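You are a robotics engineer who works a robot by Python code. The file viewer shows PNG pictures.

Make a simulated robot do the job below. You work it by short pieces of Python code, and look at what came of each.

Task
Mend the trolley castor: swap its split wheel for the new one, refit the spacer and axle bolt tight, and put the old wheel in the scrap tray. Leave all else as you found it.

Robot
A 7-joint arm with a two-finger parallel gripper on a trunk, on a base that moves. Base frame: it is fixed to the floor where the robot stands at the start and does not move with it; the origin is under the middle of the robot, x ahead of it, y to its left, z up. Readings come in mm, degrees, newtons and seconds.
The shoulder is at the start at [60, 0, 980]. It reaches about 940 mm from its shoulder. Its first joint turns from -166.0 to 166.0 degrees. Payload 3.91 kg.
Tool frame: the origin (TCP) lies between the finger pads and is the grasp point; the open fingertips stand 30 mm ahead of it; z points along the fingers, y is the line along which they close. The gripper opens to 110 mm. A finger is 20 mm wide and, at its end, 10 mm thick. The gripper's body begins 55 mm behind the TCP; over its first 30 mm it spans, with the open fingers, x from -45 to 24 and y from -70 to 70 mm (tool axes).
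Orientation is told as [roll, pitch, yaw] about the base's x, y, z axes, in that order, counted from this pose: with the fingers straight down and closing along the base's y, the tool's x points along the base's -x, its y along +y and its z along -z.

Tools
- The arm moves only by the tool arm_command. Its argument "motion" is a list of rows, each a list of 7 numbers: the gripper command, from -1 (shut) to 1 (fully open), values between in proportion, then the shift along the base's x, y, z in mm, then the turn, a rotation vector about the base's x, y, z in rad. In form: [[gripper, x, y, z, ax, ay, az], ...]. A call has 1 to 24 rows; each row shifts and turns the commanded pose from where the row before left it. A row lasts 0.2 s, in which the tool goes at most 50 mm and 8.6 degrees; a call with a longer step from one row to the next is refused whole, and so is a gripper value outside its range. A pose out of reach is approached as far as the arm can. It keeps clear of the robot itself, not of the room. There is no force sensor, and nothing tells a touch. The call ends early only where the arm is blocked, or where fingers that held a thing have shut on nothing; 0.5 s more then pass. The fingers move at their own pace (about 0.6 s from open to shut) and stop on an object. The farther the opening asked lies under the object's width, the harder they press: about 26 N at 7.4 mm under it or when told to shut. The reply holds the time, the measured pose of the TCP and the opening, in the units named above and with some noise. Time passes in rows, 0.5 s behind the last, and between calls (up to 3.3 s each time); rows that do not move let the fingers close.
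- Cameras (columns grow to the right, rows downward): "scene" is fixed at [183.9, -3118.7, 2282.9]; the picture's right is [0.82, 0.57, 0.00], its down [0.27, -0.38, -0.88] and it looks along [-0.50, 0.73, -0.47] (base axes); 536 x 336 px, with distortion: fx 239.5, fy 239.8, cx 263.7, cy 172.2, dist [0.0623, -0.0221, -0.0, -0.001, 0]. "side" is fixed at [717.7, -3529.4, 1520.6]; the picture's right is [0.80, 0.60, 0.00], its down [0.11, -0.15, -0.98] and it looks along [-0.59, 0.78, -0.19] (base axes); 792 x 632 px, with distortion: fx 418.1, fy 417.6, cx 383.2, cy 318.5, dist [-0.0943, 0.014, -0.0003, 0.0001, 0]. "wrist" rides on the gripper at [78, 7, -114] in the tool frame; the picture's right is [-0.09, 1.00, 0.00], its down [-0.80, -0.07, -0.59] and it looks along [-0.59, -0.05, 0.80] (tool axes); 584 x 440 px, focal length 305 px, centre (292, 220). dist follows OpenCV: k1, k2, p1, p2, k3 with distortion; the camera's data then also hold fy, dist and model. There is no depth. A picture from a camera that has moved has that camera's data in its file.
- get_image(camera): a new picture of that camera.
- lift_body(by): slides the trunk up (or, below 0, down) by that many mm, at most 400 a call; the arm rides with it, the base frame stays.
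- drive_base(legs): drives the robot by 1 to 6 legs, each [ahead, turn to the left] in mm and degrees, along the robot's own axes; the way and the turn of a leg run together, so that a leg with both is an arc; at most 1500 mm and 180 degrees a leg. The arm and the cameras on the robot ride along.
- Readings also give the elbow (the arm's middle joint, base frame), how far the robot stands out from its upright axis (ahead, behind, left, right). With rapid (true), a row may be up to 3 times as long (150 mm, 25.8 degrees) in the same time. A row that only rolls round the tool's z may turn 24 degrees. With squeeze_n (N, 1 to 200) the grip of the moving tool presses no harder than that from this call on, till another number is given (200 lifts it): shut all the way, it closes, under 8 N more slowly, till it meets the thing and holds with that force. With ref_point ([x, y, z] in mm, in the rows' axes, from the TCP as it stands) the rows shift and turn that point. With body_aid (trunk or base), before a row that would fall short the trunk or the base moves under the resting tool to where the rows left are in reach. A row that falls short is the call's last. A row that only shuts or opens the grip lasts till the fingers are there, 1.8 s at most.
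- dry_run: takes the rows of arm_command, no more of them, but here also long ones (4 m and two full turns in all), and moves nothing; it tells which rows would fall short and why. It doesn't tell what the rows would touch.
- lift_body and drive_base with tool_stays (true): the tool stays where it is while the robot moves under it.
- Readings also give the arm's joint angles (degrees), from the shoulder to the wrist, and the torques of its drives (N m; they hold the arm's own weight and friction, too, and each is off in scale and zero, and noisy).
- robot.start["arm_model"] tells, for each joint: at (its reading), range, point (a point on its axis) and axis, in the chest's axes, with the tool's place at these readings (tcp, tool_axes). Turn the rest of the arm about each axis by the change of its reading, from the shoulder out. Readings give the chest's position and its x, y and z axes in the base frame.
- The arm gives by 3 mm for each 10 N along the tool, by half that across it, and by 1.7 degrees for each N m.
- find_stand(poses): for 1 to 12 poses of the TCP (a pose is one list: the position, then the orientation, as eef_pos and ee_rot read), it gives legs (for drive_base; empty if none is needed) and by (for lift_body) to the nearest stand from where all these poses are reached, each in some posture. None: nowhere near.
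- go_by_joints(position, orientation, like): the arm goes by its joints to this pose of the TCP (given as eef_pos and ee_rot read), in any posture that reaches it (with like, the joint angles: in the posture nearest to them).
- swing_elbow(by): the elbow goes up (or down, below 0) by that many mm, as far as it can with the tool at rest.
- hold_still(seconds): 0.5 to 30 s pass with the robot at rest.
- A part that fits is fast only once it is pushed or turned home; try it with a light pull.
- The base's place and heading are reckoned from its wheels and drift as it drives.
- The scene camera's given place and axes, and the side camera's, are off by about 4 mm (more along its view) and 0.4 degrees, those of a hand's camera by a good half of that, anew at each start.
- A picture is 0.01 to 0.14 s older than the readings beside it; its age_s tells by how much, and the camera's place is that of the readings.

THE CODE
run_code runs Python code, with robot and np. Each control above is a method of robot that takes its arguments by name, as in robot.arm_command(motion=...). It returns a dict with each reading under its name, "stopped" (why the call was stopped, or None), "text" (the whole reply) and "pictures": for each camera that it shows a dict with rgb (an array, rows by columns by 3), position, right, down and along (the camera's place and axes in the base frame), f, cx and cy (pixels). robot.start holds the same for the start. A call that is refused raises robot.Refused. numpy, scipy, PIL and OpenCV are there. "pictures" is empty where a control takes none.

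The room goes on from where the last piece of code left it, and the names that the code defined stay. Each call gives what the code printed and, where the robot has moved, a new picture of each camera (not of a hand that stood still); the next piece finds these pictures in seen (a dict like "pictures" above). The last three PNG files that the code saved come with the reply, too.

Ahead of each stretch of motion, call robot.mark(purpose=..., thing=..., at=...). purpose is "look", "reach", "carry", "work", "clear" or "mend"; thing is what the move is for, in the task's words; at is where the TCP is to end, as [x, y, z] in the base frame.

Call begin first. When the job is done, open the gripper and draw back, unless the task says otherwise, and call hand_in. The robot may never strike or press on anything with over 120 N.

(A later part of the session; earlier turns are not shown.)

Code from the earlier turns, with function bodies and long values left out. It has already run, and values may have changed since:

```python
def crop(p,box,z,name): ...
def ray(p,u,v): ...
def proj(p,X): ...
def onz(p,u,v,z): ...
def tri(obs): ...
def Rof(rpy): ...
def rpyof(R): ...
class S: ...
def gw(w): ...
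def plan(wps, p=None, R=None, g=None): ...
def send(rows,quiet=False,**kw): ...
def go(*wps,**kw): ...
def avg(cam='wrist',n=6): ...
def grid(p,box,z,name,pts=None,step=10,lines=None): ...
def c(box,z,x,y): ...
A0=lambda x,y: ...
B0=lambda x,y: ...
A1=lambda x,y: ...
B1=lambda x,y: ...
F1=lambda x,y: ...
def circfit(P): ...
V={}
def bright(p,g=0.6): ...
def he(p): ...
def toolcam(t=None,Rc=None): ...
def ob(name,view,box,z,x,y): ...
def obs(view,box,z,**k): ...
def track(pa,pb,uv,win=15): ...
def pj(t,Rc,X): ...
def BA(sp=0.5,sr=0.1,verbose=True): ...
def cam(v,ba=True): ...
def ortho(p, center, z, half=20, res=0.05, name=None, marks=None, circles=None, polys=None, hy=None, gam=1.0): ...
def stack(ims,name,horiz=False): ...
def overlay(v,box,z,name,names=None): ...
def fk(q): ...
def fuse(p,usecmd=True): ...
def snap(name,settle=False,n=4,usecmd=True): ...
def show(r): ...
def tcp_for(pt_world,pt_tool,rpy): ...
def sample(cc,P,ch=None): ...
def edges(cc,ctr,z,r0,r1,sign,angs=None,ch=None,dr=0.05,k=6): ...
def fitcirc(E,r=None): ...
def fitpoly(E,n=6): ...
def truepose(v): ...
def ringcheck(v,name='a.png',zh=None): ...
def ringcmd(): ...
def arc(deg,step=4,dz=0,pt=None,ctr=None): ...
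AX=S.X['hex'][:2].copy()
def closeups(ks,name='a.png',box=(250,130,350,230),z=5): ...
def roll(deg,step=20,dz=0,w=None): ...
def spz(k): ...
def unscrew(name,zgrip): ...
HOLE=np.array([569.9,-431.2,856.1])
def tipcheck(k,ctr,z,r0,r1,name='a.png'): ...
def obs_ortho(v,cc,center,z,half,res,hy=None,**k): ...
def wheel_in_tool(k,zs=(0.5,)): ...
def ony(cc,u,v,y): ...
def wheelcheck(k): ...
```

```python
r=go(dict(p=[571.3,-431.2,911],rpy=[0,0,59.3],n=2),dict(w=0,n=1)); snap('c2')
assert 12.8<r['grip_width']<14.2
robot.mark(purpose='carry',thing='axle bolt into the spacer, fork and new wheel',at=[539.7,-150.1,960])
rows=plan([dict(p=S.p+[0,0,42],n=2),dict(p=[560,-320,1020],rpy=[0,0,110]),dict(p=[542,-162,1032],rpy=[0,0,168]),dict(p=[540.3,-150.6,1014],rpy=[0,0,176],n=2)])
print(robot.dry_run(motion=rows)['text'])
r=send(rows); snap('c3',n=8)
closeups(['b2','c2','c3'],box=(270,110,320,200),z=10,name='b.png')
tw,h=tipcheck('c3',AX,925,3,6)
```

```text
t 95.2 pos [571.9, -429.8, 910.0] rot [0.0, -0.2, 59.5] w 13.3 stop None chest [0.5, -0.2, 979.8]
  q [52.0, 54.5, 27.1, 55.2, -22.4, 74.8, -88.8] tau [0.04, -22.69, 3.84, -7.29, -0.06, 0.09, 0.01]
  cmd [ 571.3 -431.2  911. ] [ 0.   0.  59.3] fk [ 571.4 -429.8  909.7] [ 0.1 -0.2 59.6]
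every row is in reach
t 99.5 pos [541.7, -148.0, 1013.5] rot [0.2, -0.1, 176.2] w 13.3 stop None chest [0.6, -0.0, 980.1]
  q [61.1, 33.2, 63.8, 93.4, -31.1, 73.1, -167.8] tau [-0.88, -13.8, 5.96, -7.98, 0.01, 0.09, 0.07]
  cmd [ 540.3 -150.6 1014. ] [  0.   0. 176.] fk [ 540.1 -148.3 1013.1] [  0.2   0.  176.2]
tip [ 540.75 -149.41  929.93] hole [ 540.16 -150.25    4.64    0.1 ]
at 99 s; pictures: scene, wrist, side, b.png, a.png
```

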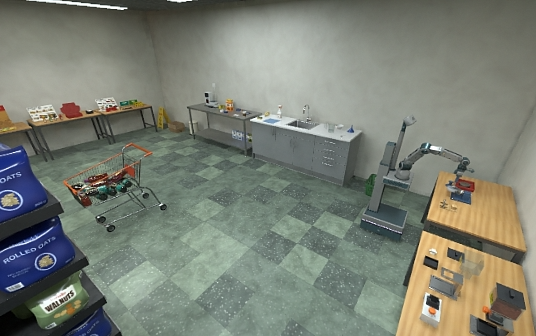

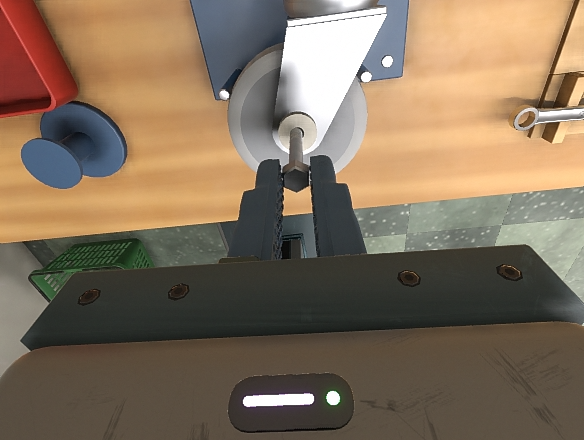

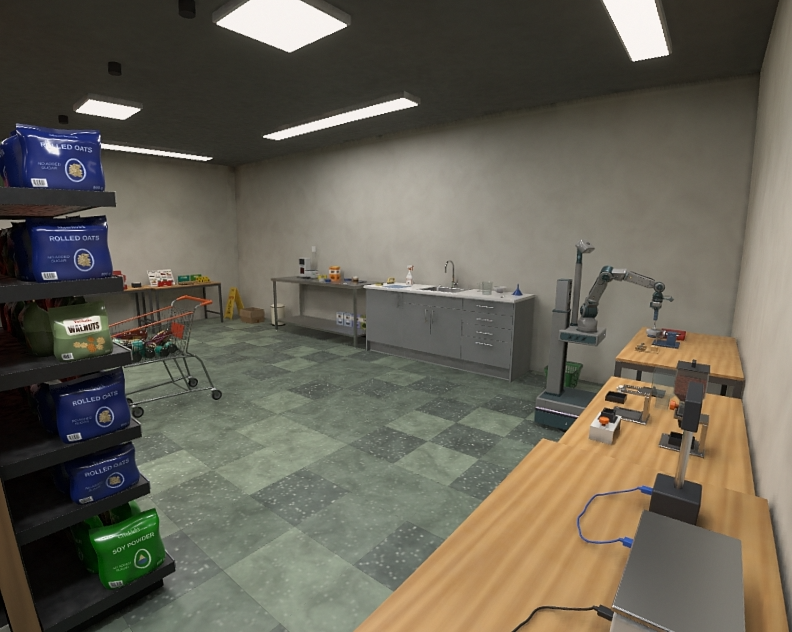

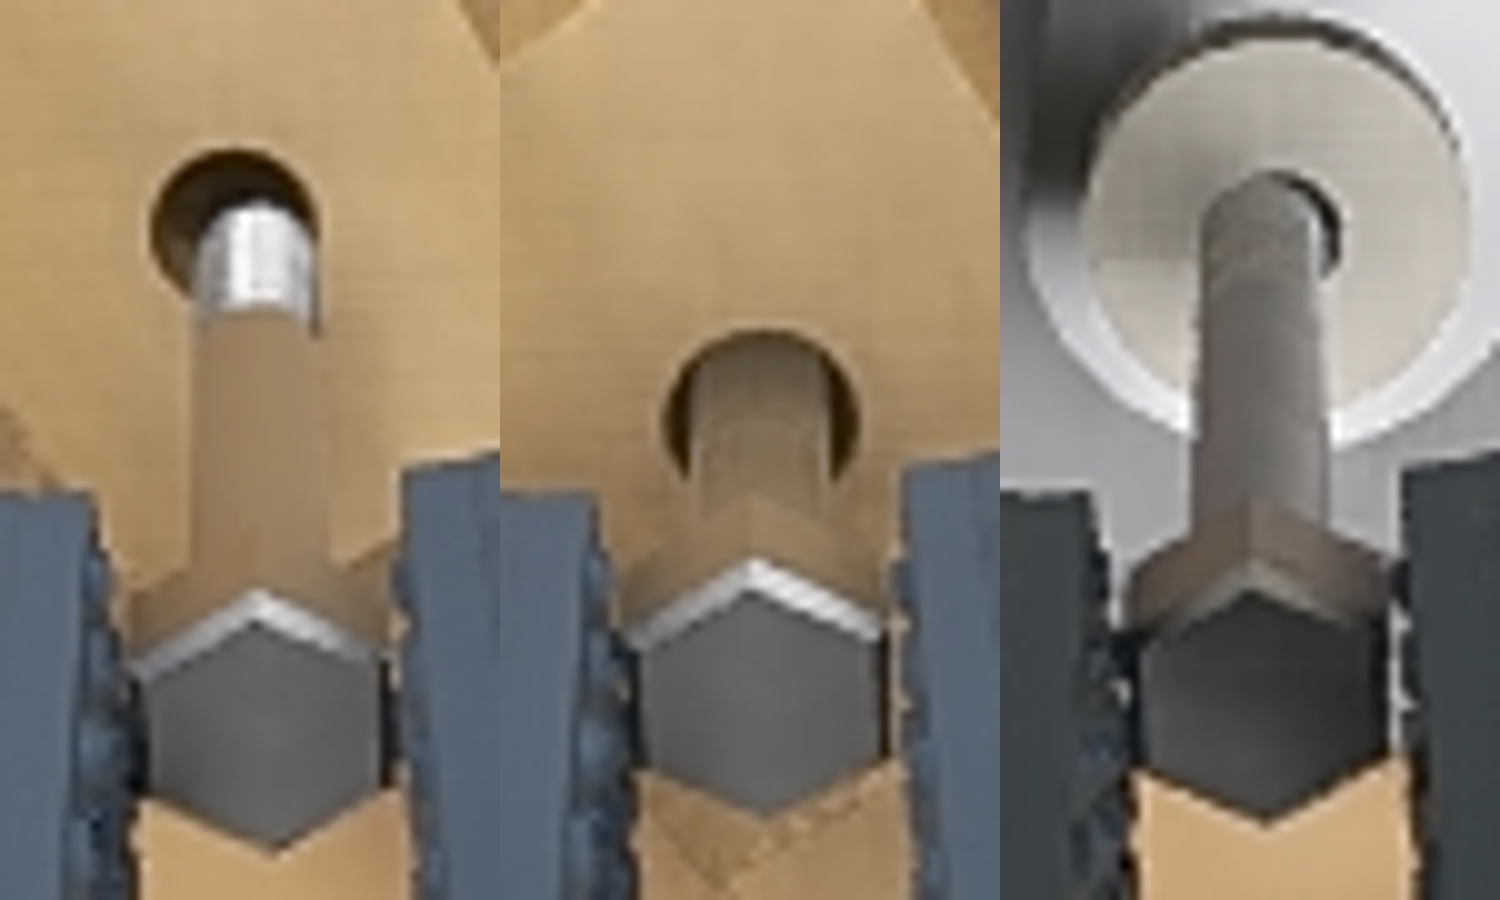

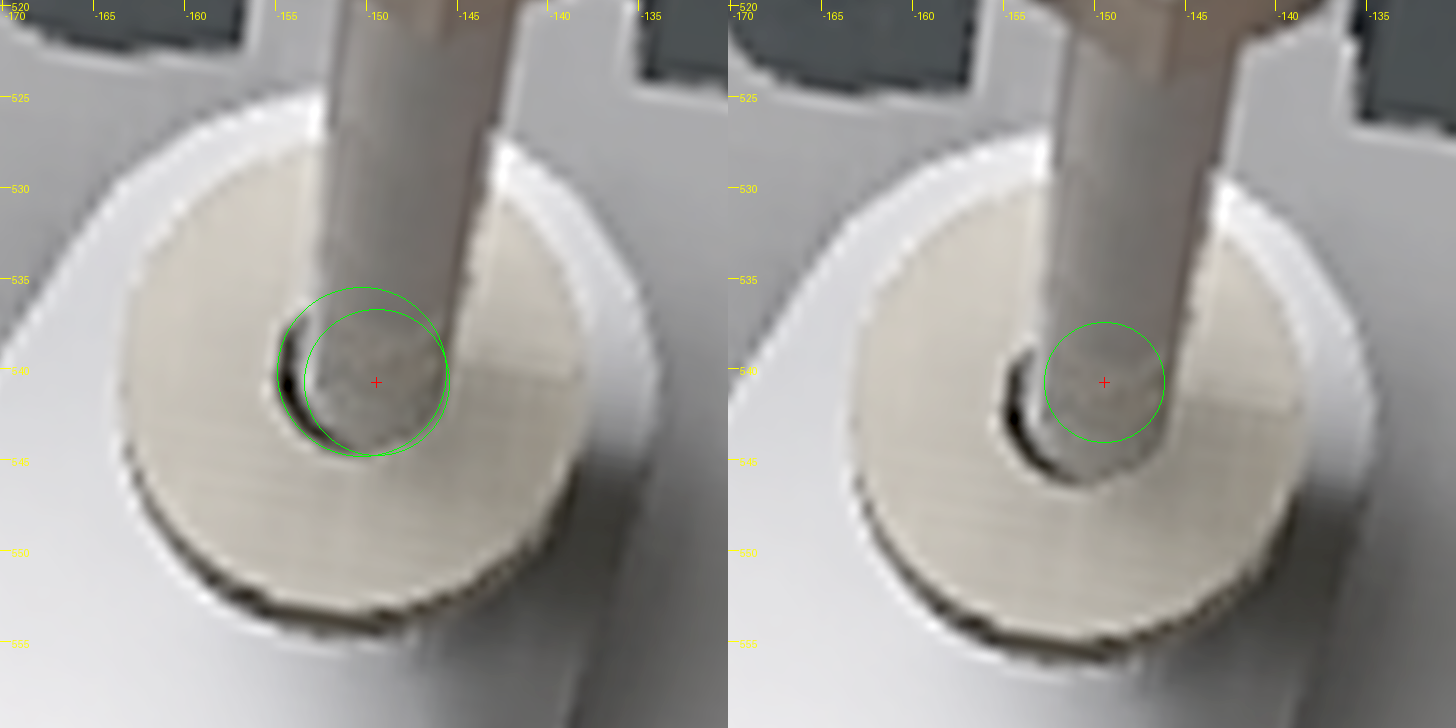

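```python
TIP=np.array([2.15,0.5,83.3])
r=go(dict(p=S.p+[-2.1,-1.1,-3.3],n=2)); snap('c4',n=8)
def tipcheck2(k,name='a.png'):
    c_=cam(k); p=V[k]; R=Rof(p['rot']); tw=p['eef']+R@TIP
    h=fitcirc(edges(c_,AX,925,11,15,-1,np.arange(-140,140,3),ch=[1,0,-1]),12.9); h2=fitcirc(edges(c_,AX,925,11,15,0,np.r_[np.arange(-140,-80,3),np.arange(100,140,3)]),12.9); h3=fitcirc(edges(c_,AX,925,11,15,-1,np.arange(-60,80,3)),12.85)
    print('tip',tw,'spacer',h,h2,h3)
    a=ortho(c_,AX,925,half=16,res=0.044,circles=[(*tw[:2],4),h3[:3]],marks=[tw,h3],gam=0.9)
    b=ortho(c_,AX,tw[2],half=16,res=0.044,circles=[(*tw[:2],3.5)],marks=[tw],gam=0.9)
    stack([a,b],name,True); return tw,h3
tipcheck2('c3'); tw,h=tipcheck2('c4')
```

```text
t 100.3 pos [537.9, -149.5, 1010.6] rot [0.2, -0.1, 176.1] w 13.3 stop None chest [0.5, -0.1, 980.1]
  q [61.7, 33.0, 63.9, 94.3, -31.0, 72.4, -167.9] tau [-0.71, -14.41, 5.9, -7.63, -0.05, 0.09, -0.03]
  cmd [ 538.2 -151.7 1010.7] [  0.   0. 176.] fk [ 537.  -149.1 1010. ] [  0.1   0.1 176.2]
tip [ 542.59 -149.69  930.13] spacer [ 541.57 -150.56   12.9     0.25] [ 540.32 -150.71   12.9     0.12] [ 540.46 -150.61   12.85    0.08]
tip [ 539.63 -150.68  927.03] spacer [ 541.66 -150.21   12.9     0.14] [ 540.88 -150.15   12.9     0.15] [ 541.11 -150.09   12.85    0.08]
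at 100 s; pictures: scene, wrist, side, a.png
```

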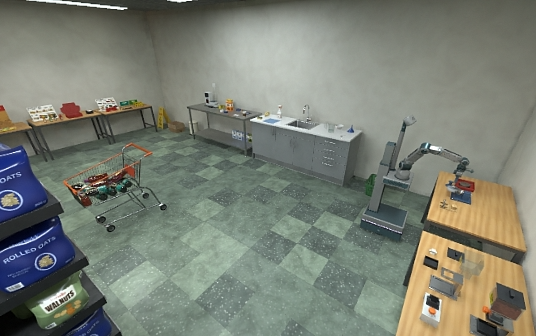

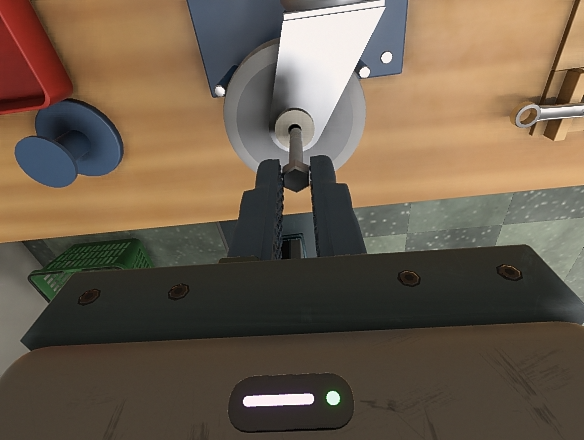

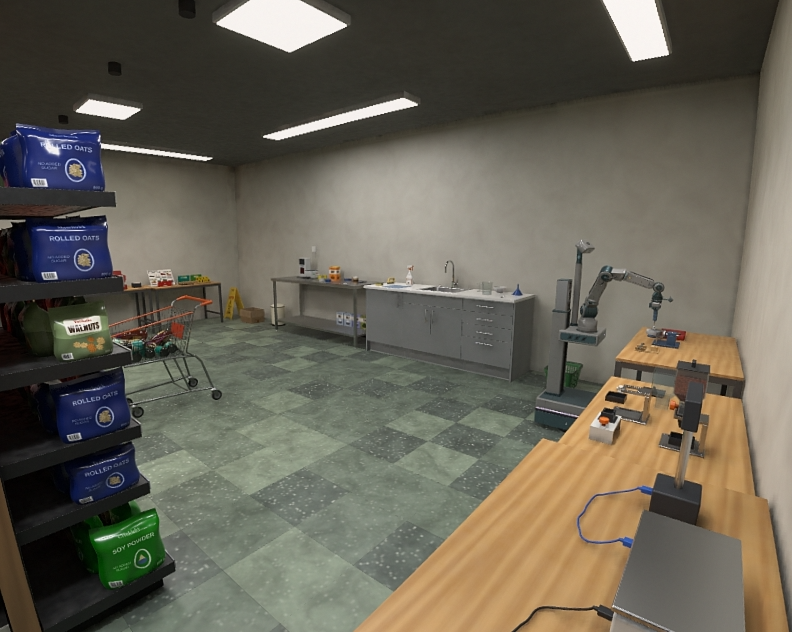

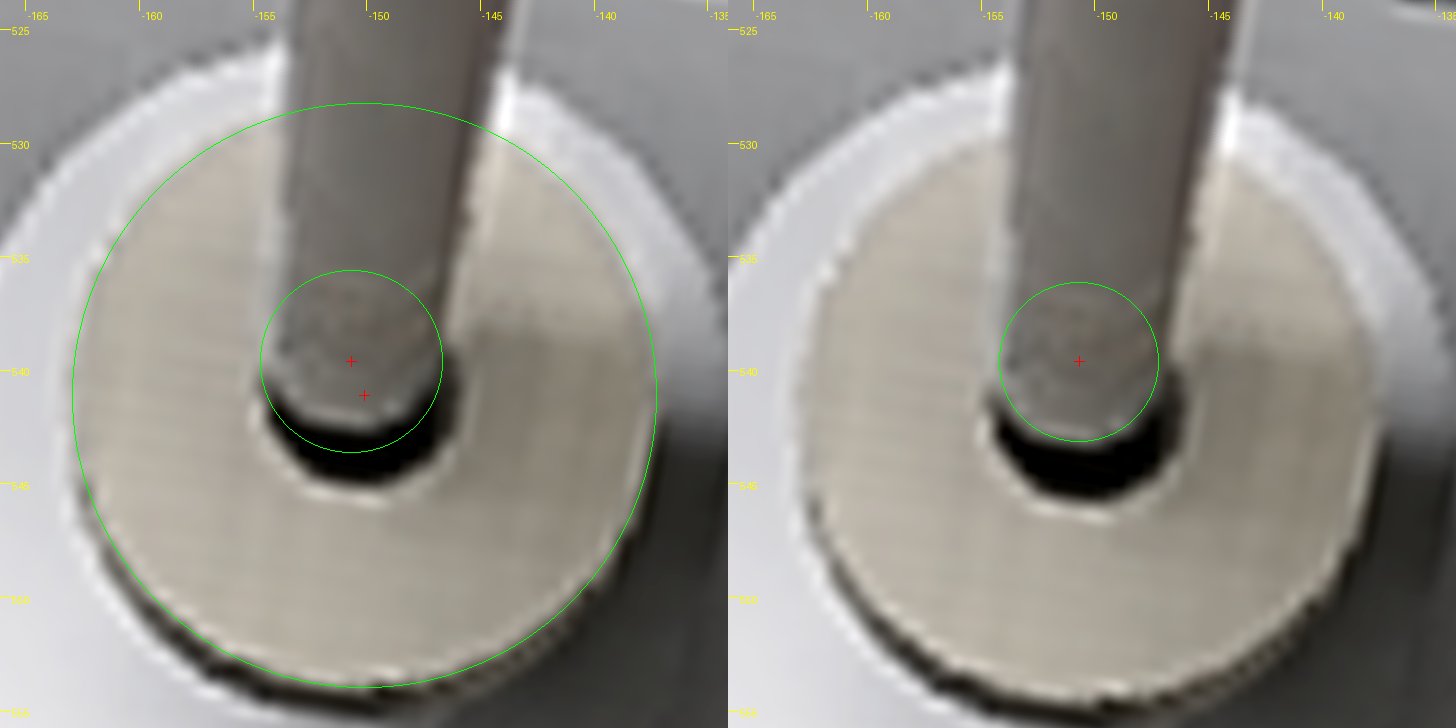

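```python
r=go(dict(p=S.p+[1.05,0.3,-0.7],n=1)); snap('c5',n=8); tw,h=tipcheck2('c5')
```

```text
t 100.8 pos [539.8, -148.6, 1009.6] rot [0.2, -0.1, 176.1] w 13.3 stop None chest [0.7, -0.3, 980.1]
  q [61.4, 33.3, 63.7, 94.0, -31.1, 72.4, -167.8] tau [-0.7, -14.09, 6.02, -7.83, -0.04, -0.04, -0.05]
  cmd [ 539.2 -151.4 1010. ] [  0.   0. 176.] fk [ 538.9 -149.4 1009. ] [  0.    0.1 176.1]
tip [ 541.32 -150.44  926.11] spacer [ 541.53 -149.61   12.9     0.18] [ 538.33 -148.88   12.9     0.65] [ 540.99 -149.42   12.85    0.08]
at 101 s; pictures: scene, wrist, side, a.png
```

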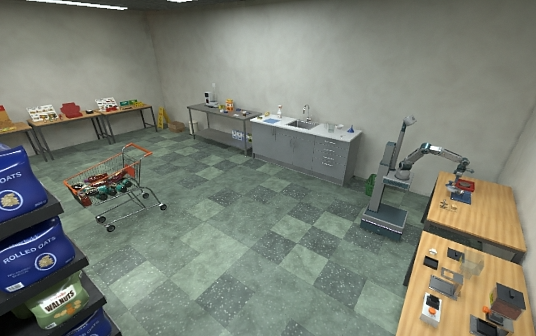

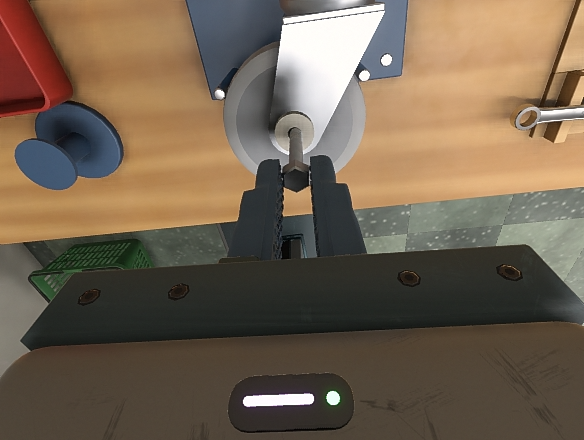

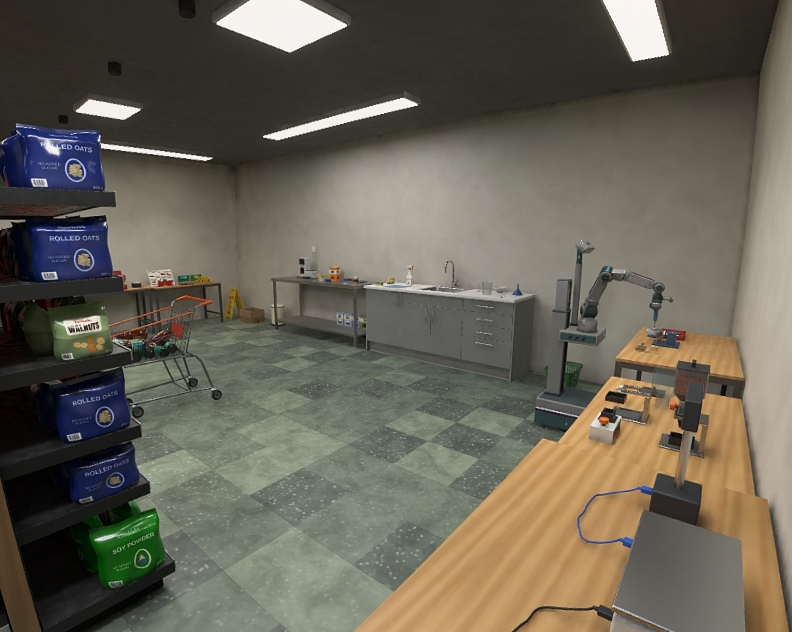

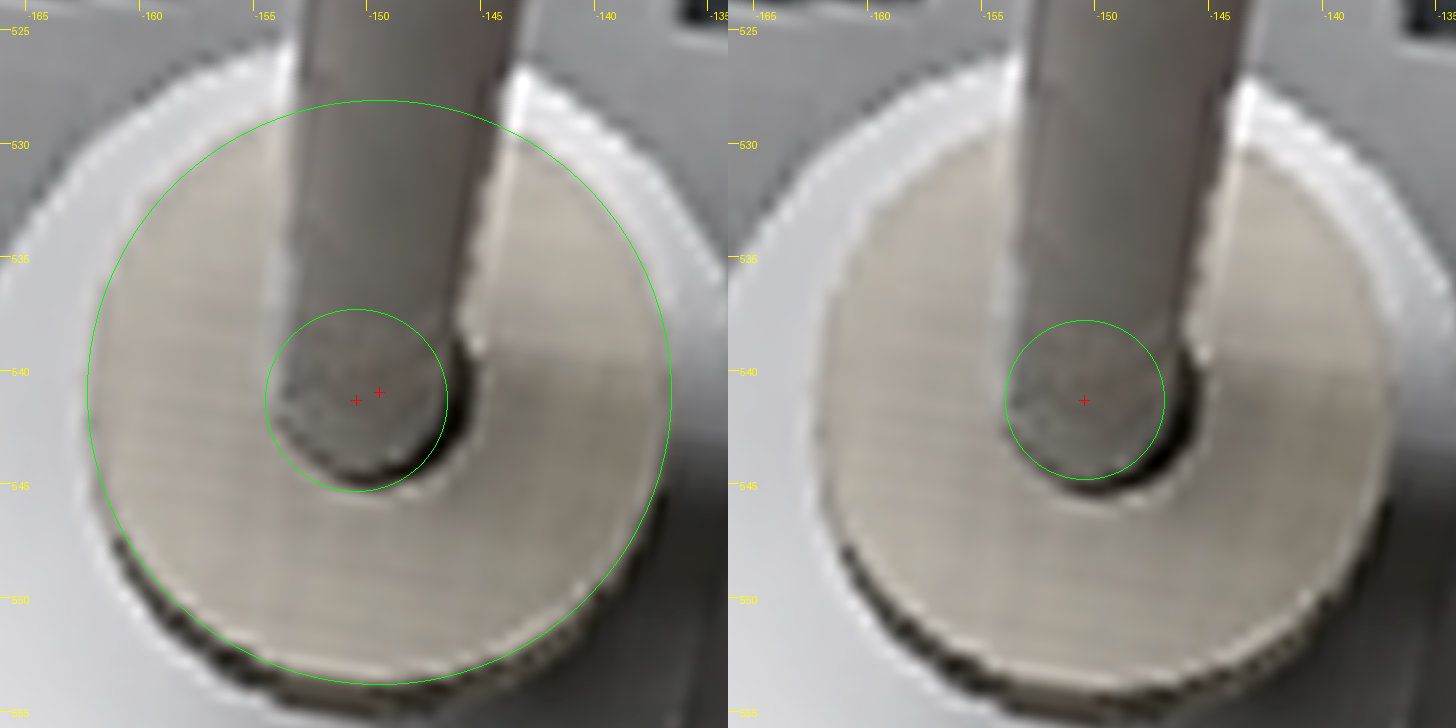

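```python
r=go(dict(p=S.p+[-0.25,0.65,-0.5],n=1),dict(p=S.p+[-0.25,0.65,-4.5],n=2)); snap('c6',n=6); tw,h=tipcheck2('c6','b.png')
if np.linalg.norm(tw[:2]-h[:2])<0.9 and r['joint torques'][3]<-6.8:
    r=go(dict(p=S.p+[0,0,-6],n=2)); snap('c7',n=6); tw,h=tipcheck2('c7')
    closeups(['c5','c6','c7'],box=(270,110,320,200),z=10,name='c.png')
```

```text
t 101.7 pos [538.7, -148.9, 1003.9] rot [0.2, -0.1, 176.1] w 13.3 stop None chest [0.6, -0.2, 980.1]
  q [61.4, 33.4, 63.5, 94.6, -31.3, 71.8, -167.6] tau [-0.89, -13.68, 6.15, -7.1, -0.06, 0.05, 0.01]
  cmd [ 539.  -150.7 1005.5] [  0.   0. 176.] fk [ 538.  -149.3 1004.6] [  0.1   0.  176.1]
tip [ 540.52 -150.34  921.36] spacer [ 541.59 -150.43   12.9     0.2 ] [ 540.77 -150.46   12.9     0.15] [ 540.74 -150.37   12.85    0.07]
t 102.4 pos [538.7, -148.9, 999.5] rot [0.2, -0.1, 176.1] w 13.3 stop None chest [0.6, -0.2, 980.1]
  q [61.2, 33.7, 63.2, 95.1, -31.7, 71.2, -167.3] tau [-0.85, -14.26, 6.28, -7.43, -0.1, -0.02, 0.02]
  cmd [ 539.  -150.7  999.5] [  0.   0. 176.] fk [ 538.  -149.2  999.2] [  0.1  -0.  176.1]
tip [ 540.48 -150.37  916.03] spacer [ 541.56 -150.53   12.9     0.21] [ 540.58 -150.49   12.9     0.25] [ 540.73 -150.46   12.85    0.08]
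at 102 s; pictures: scene, wrist, side, b.png, a.png, c.png
```

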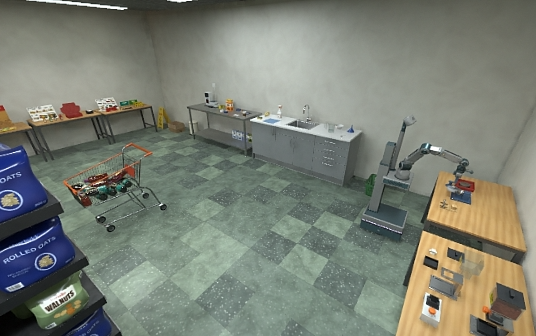

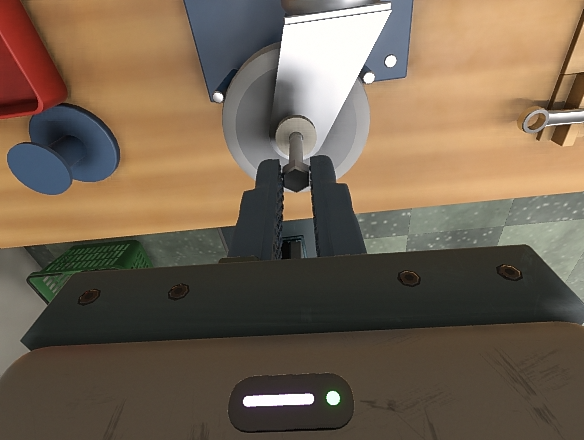

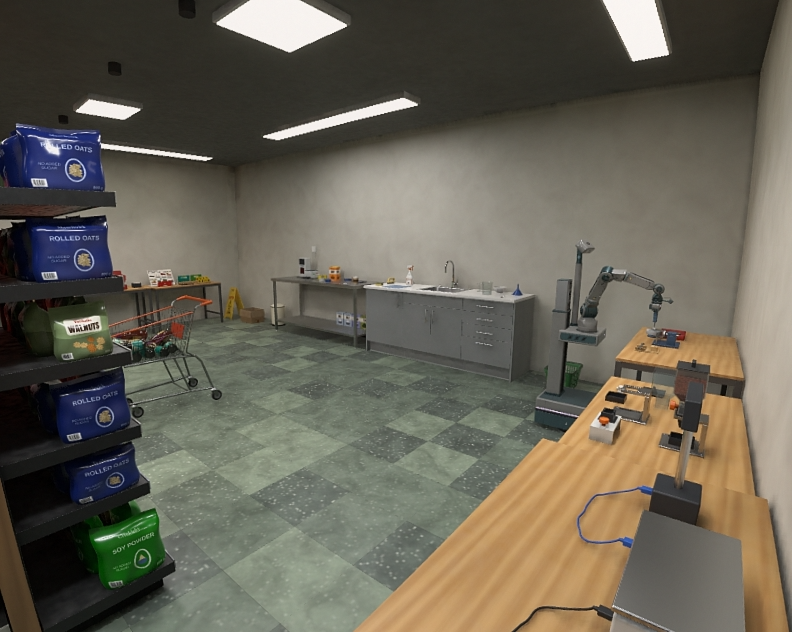

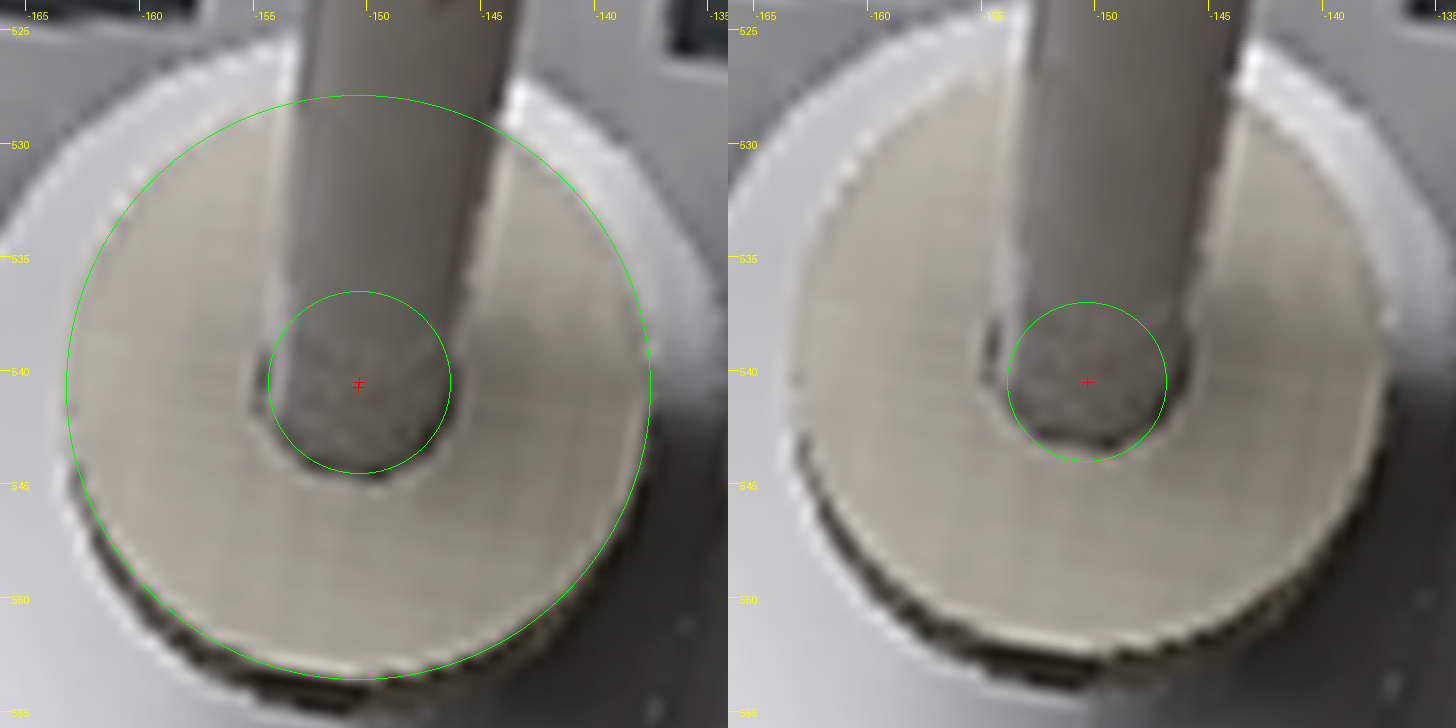

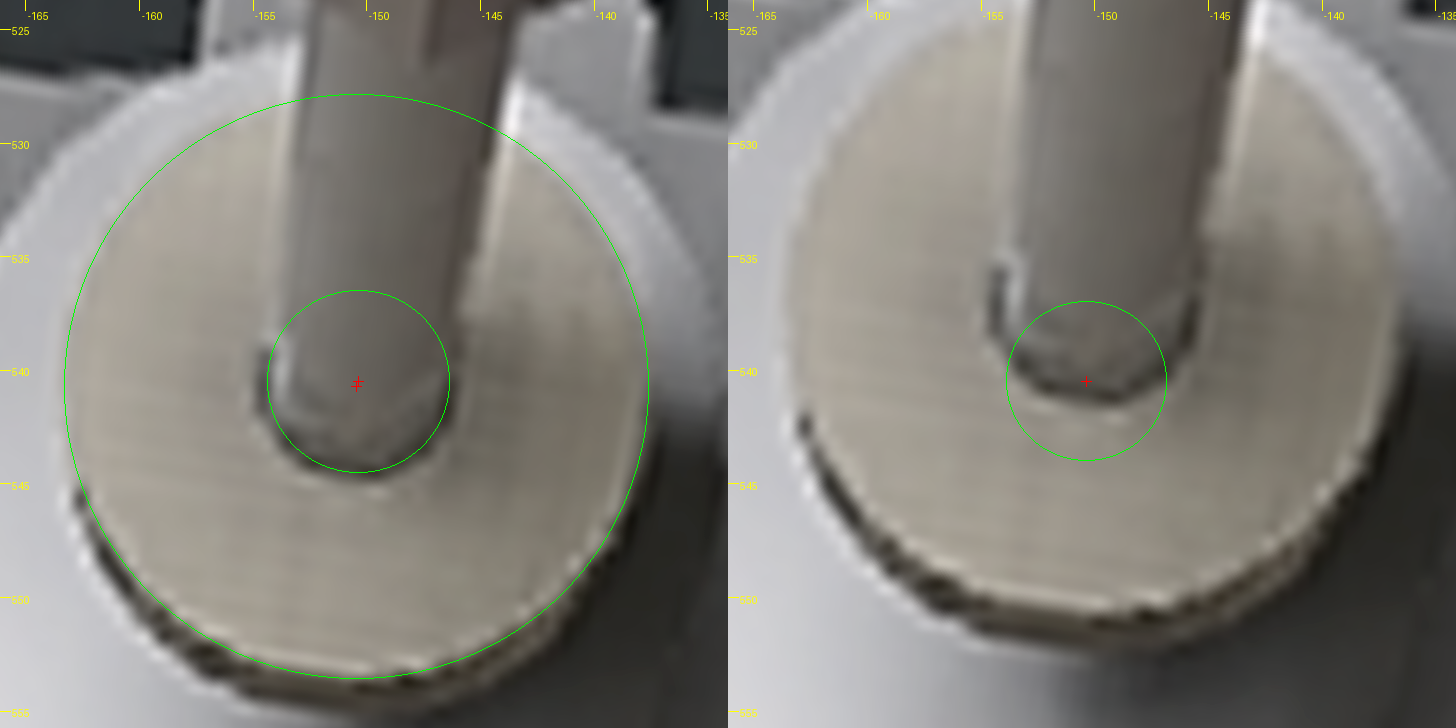

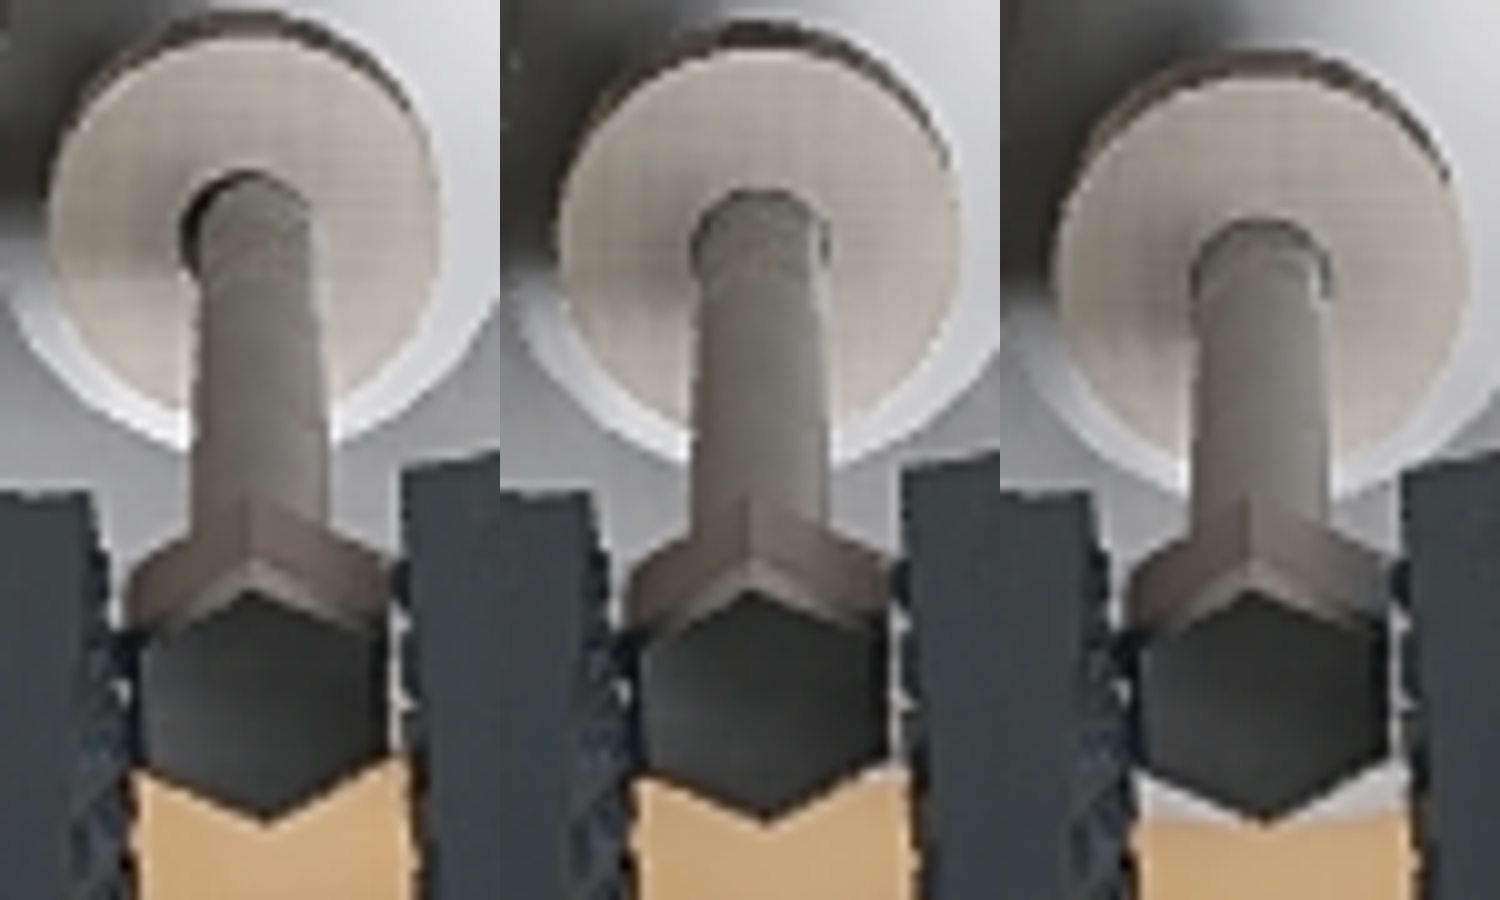

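```python
def free(r): return r['joint torques'][3]<-6.0 and not r['stopped']
r=go(dict(p=[539.0,-150.8,990],n=2)); snap('c8')
if free(r):
    r=go(dict(p=[539.1,-151.0,968],n=3),dict(p=[539.1,-151.0,961.5],n=2)); snap('c9')
    if free(r):
        r=go(dict(p=[539.1,-151.0,958.3],n=2)); snap('c10')
closeups([k for k in ('c8','c9','c10') if k in V])
```

```text
t 103.2 pos [537.9, -147.9, 990.6] rot [0.3, 0.0, 176.1] w 13.3 stop None chest [0.6, -0.2, 980.1]
  q [61.2, 34.0, 62.8, 96.3, -32.2, 69.7, -166.9] tau [-0.79, -14.36, 6.38, -6.76, 0.07, 0.23, 0.04]
  cmd [ 539.  -150.8  990. ] [  0.   0. 176.] fk [ 537.2 -149.1  989.8] [  0.2   0.2 176.1]
t 104.6 pos [538.3, -149.1, 961.8] rot [0.3, -0.1, 176.1] w 13.3 stop None chest [0.6, -0.2, 980.1]
  q [60.1, 35.8, 60.9, 98.5, -34.2, 66.3, -165.4] tau [-1.15, -14.27, 6.78, -7.09, 0.16, 0.08, -0.06]
  cmd [ 539.1 -151.   961.5] [  0.   0. 176.] fk [ 538.1 -150.1  960.8] [  0.2   0.1 176. ]
t 105.2 pos [539.0, -150.4, 959.6] rot [0.3, 0.0, 176.1] w 13.3 stop None chest [0.2, -0.1, 980.2]
  q [60.0, 35.9, 60.8, 98.6, -34.3, 66.2, -165.4] tau [-2.14, -11.92, 5.84, -4.84, 0.17, -0.26, -0.01]
  cmd [ 539.1 -151.   958.3] [  0.   0. 176.] fk [ 538.1 -149.8  959.4] [  0.3   0.  176.2]
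at 105 s; pictures: scene, wrist, side, a.png
```

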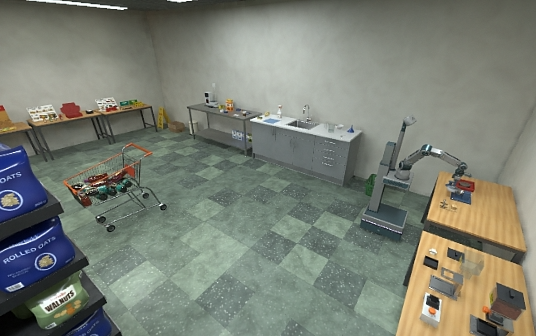

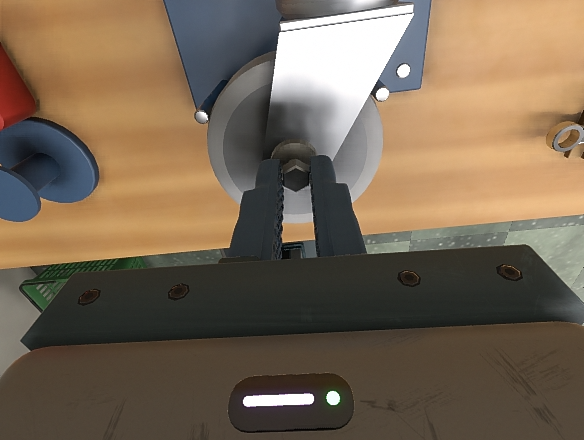

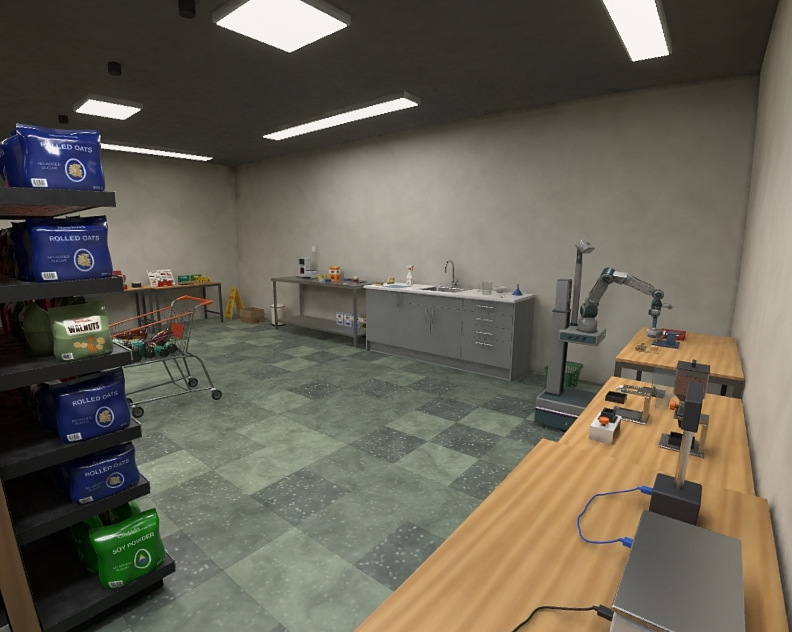

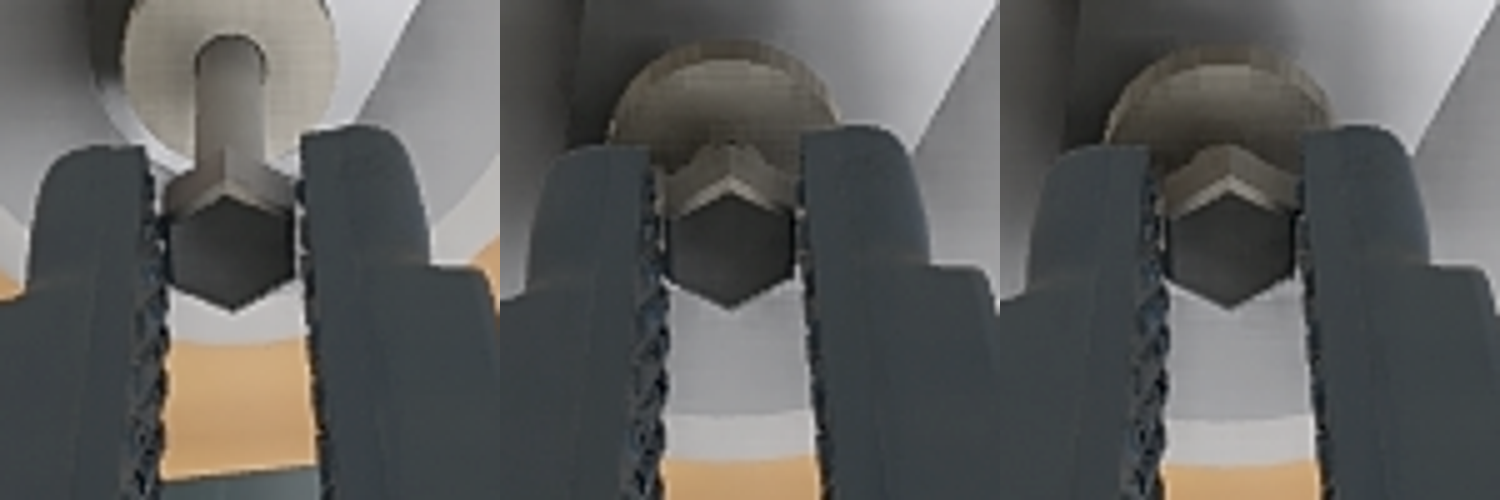

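```python
ref=(S.R@np.array([1.8,0,0])).round(2).tolist(); print(ref)
try:
    print(robot.dry_run(motion=roll(-360,20),ref_point=ref)['text'])
except Exception as e: print('ERR',e)
tc=toolcam()
for k in ('u7a','b2','c3','c10'):
    tc['rgb']=V[k]['rgb']; print(k,fitpoly(edges(tc,[0.8,0],21.5,4,8,0)))
```

```text
[1.8, -0.13, 0.0]
every row is in reach
u7a [-0.19  0.12  5.83 -0.74  0.18]
b2 [-0.14  0.1   5.74  1.15  0.1 ]
c3 [1.47 0.14 5.82 0.87 0.15]
c10 [ 1.97 -0.17  5.8   3.2   0.18]
at 105 s; pictures: scene, wrist, side
```

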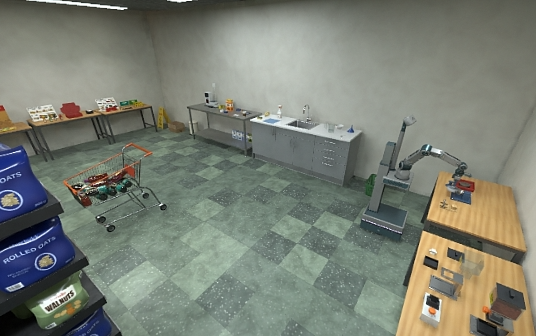

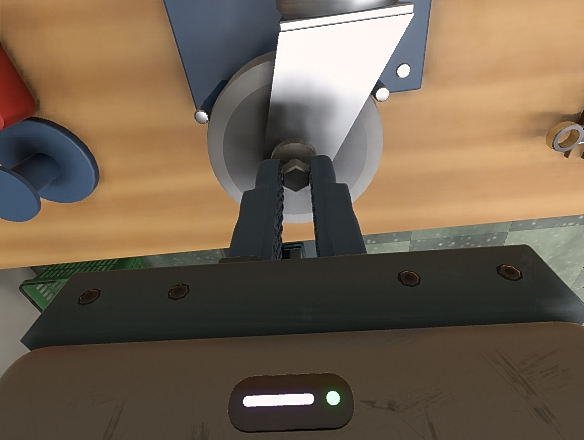

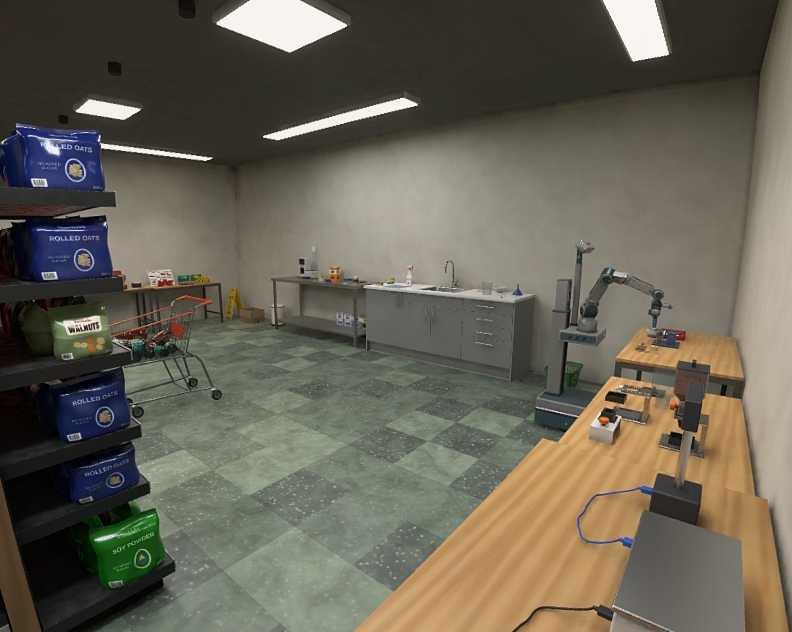

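```python
robot.mark(purpose='work',thing='screw in the axle bolt',at=[539.1,-151,958])
rows=roll(-60,8.58,dz=-0.8)+roll(-300,20)
try:
    r=send(rows,ref_point=ref)
except robot.Refused as e:
    print('refused',e)
    r=go(*arc(-360,8.58,dz=-1.2,pt=np.array([1.8,0,0])))
snap('d1'); S.inturn=360
closeups(['c10','d1','u7a'])
```

```text
t 110.1 pos [538.4, -149.3, 958.4] rot [0.0, -0.1, 175.5] w 13.3 stop None chest [0.2, -0.1, 979.5]
  q [4.0, 24.0, -17.4, 98.4, 8.0, 59.0, 160.5] tau [-2.03, -14.21, 0.2, -7.79, 0.32, -0.29, 0.04]
  cmd [ 539.1 -151.   957.5] [  0.   0. 176.] fk [ 538.1 -150.9  958.4] [  0.1  -0.2 175.4]
at 110 s; pictures: scene, wrist, side, a.png
```

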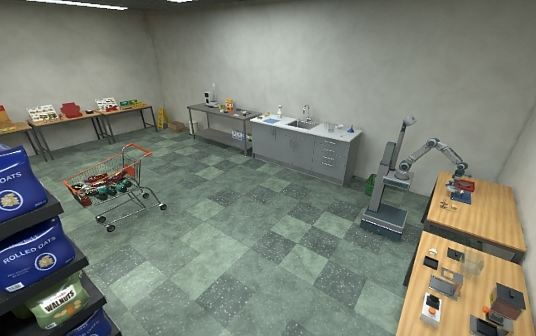

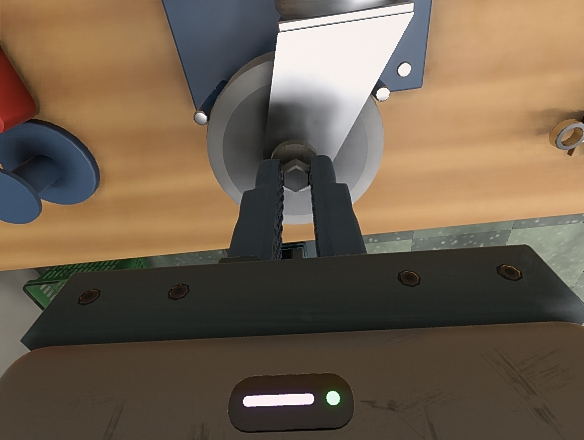

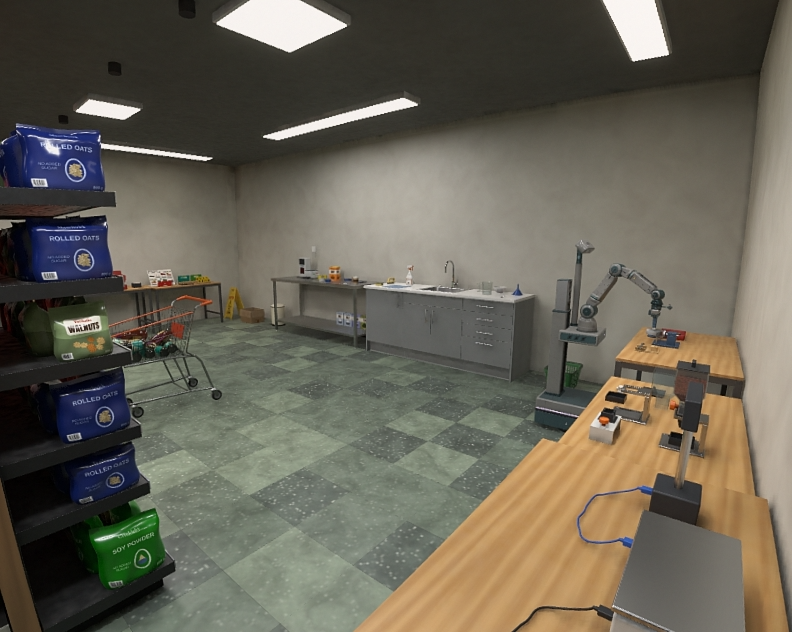

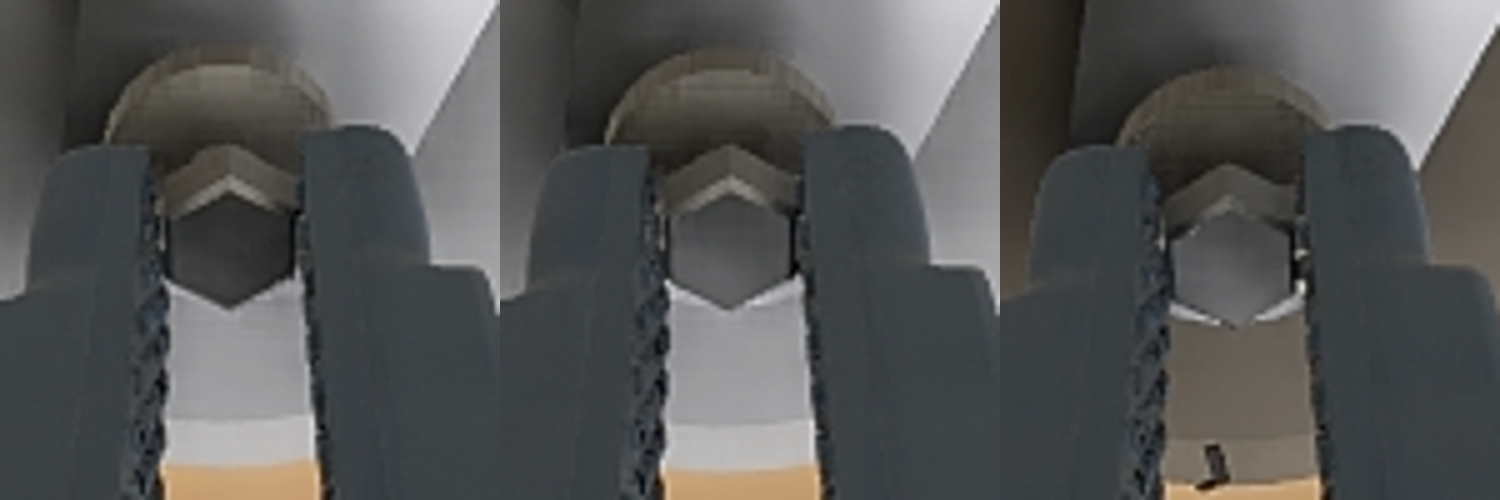

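```python
def regrip(name,zgrip,back=360):
    rows=plan([dict(p=S.p,w=24,n=1),dict(p=[540.4,-150.9,zgrip],n=1)])+roll(back,24,w=24)+[[-1.,0,0,0,0,0,0]]
    for row in rows: row[6]=float(np.clip(row[6],-0.41887,0.41887))
    r=send(rows); snap(name)
    assert 12.5<r['grip_width']<14.0 and not r['stopped']
def screwin(name,zgrip):
    robot.mark(purpose='work',thing='screw in the axle bolt',at=[539.8,-150.2,zgrip-1.2])
    regrip(name+'a',zgrip)
    r=send(roll(-8.5,8.58,dz=-1.0)+roll(-351.5,24)); snap(name+'b'); S.inturn+=360
    assert r['grip_width']<14.0 and abs(r['joint torques'][6])<0.2 and not r['stopped']
screwin('d2',958.6); screwin('d3',958.2)
closeups(['d2a','d2b','d3a','d3b','u5a'],box=(265,130,325,210))
```

```text
t 114.6 pos [540.5, -149.8, 958.6] rot [0.3, 0.0, 176.2] w 13.3 stop None chest [0.5, -0.4, 980.3]
  q [59.3, 35.8, 59.8, 98.4, -33.8, 65.8, -165.8] tau [-2.31, -15.07, 7.27, -6.76, 0.37, -0.09, 0.1]
  cmd [ 540.4 -150.9  958.6] [  0.   0. 176.] fk [ 539.7 -149.7  957.5] [  0.1   0.  176.1]
t 118.3 pos [540.1, -149.3, 957.4] rot [0.2, 0.2, 175.7] w 13.2 stop None chest [0.7, -0.4, 980.1]
  q [4.7, 24.0, -16.2, 98.6, 7.4, 58.4, 160.8] tau [-2.17, -15.83, 0.5, -6.94, 0.32, 0.62, -0.01]
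  cmd [ 540.4 -150.9  957.6] [  0.   0. 176.] fk [ 539.2 -149.6  956.4] [  0.2  -0.  175.7]
t 122.8 pos [540.8, -151.2, 957.2] rot [0.2, 0.0, 176.2] w 13.2 stop None chest [0.5, -0.4, 980.1]
  q [58.8, 35.4, 59.0, 98.4, -33.3, 65.6, -166.2] tau [-2.01, -14.8, 7.38, -6.23, 0.46, -0.13, -0.01]
  cmd [ 540.4 -150.9  958.2] [  0.   0. 176.] fk [ 539.7 -149.5  957.4] [  0.2  -0.  176.2]
t 126.6 pos [540.0, -148.9, 957.6] rot [0.3, 0.0, 175.7] w 13.2 stop None chest [0.9, -0.3, 979.9]
  q [3.7, 24.1, -17.6, 98.5, 8.2, 58.5, 160.2] tau [-1.85, -16.73, -0.16, -7.93, 0.31, 0.58, 0.01]
  cmd [ 540.4 -150.9  957.2] [  0.   0. 176.] fk [ 539.7 -149.9  957.2] [  0.1   0.1 175.7]
at 127 s; pictures: scene, wrist, side, a.png
```

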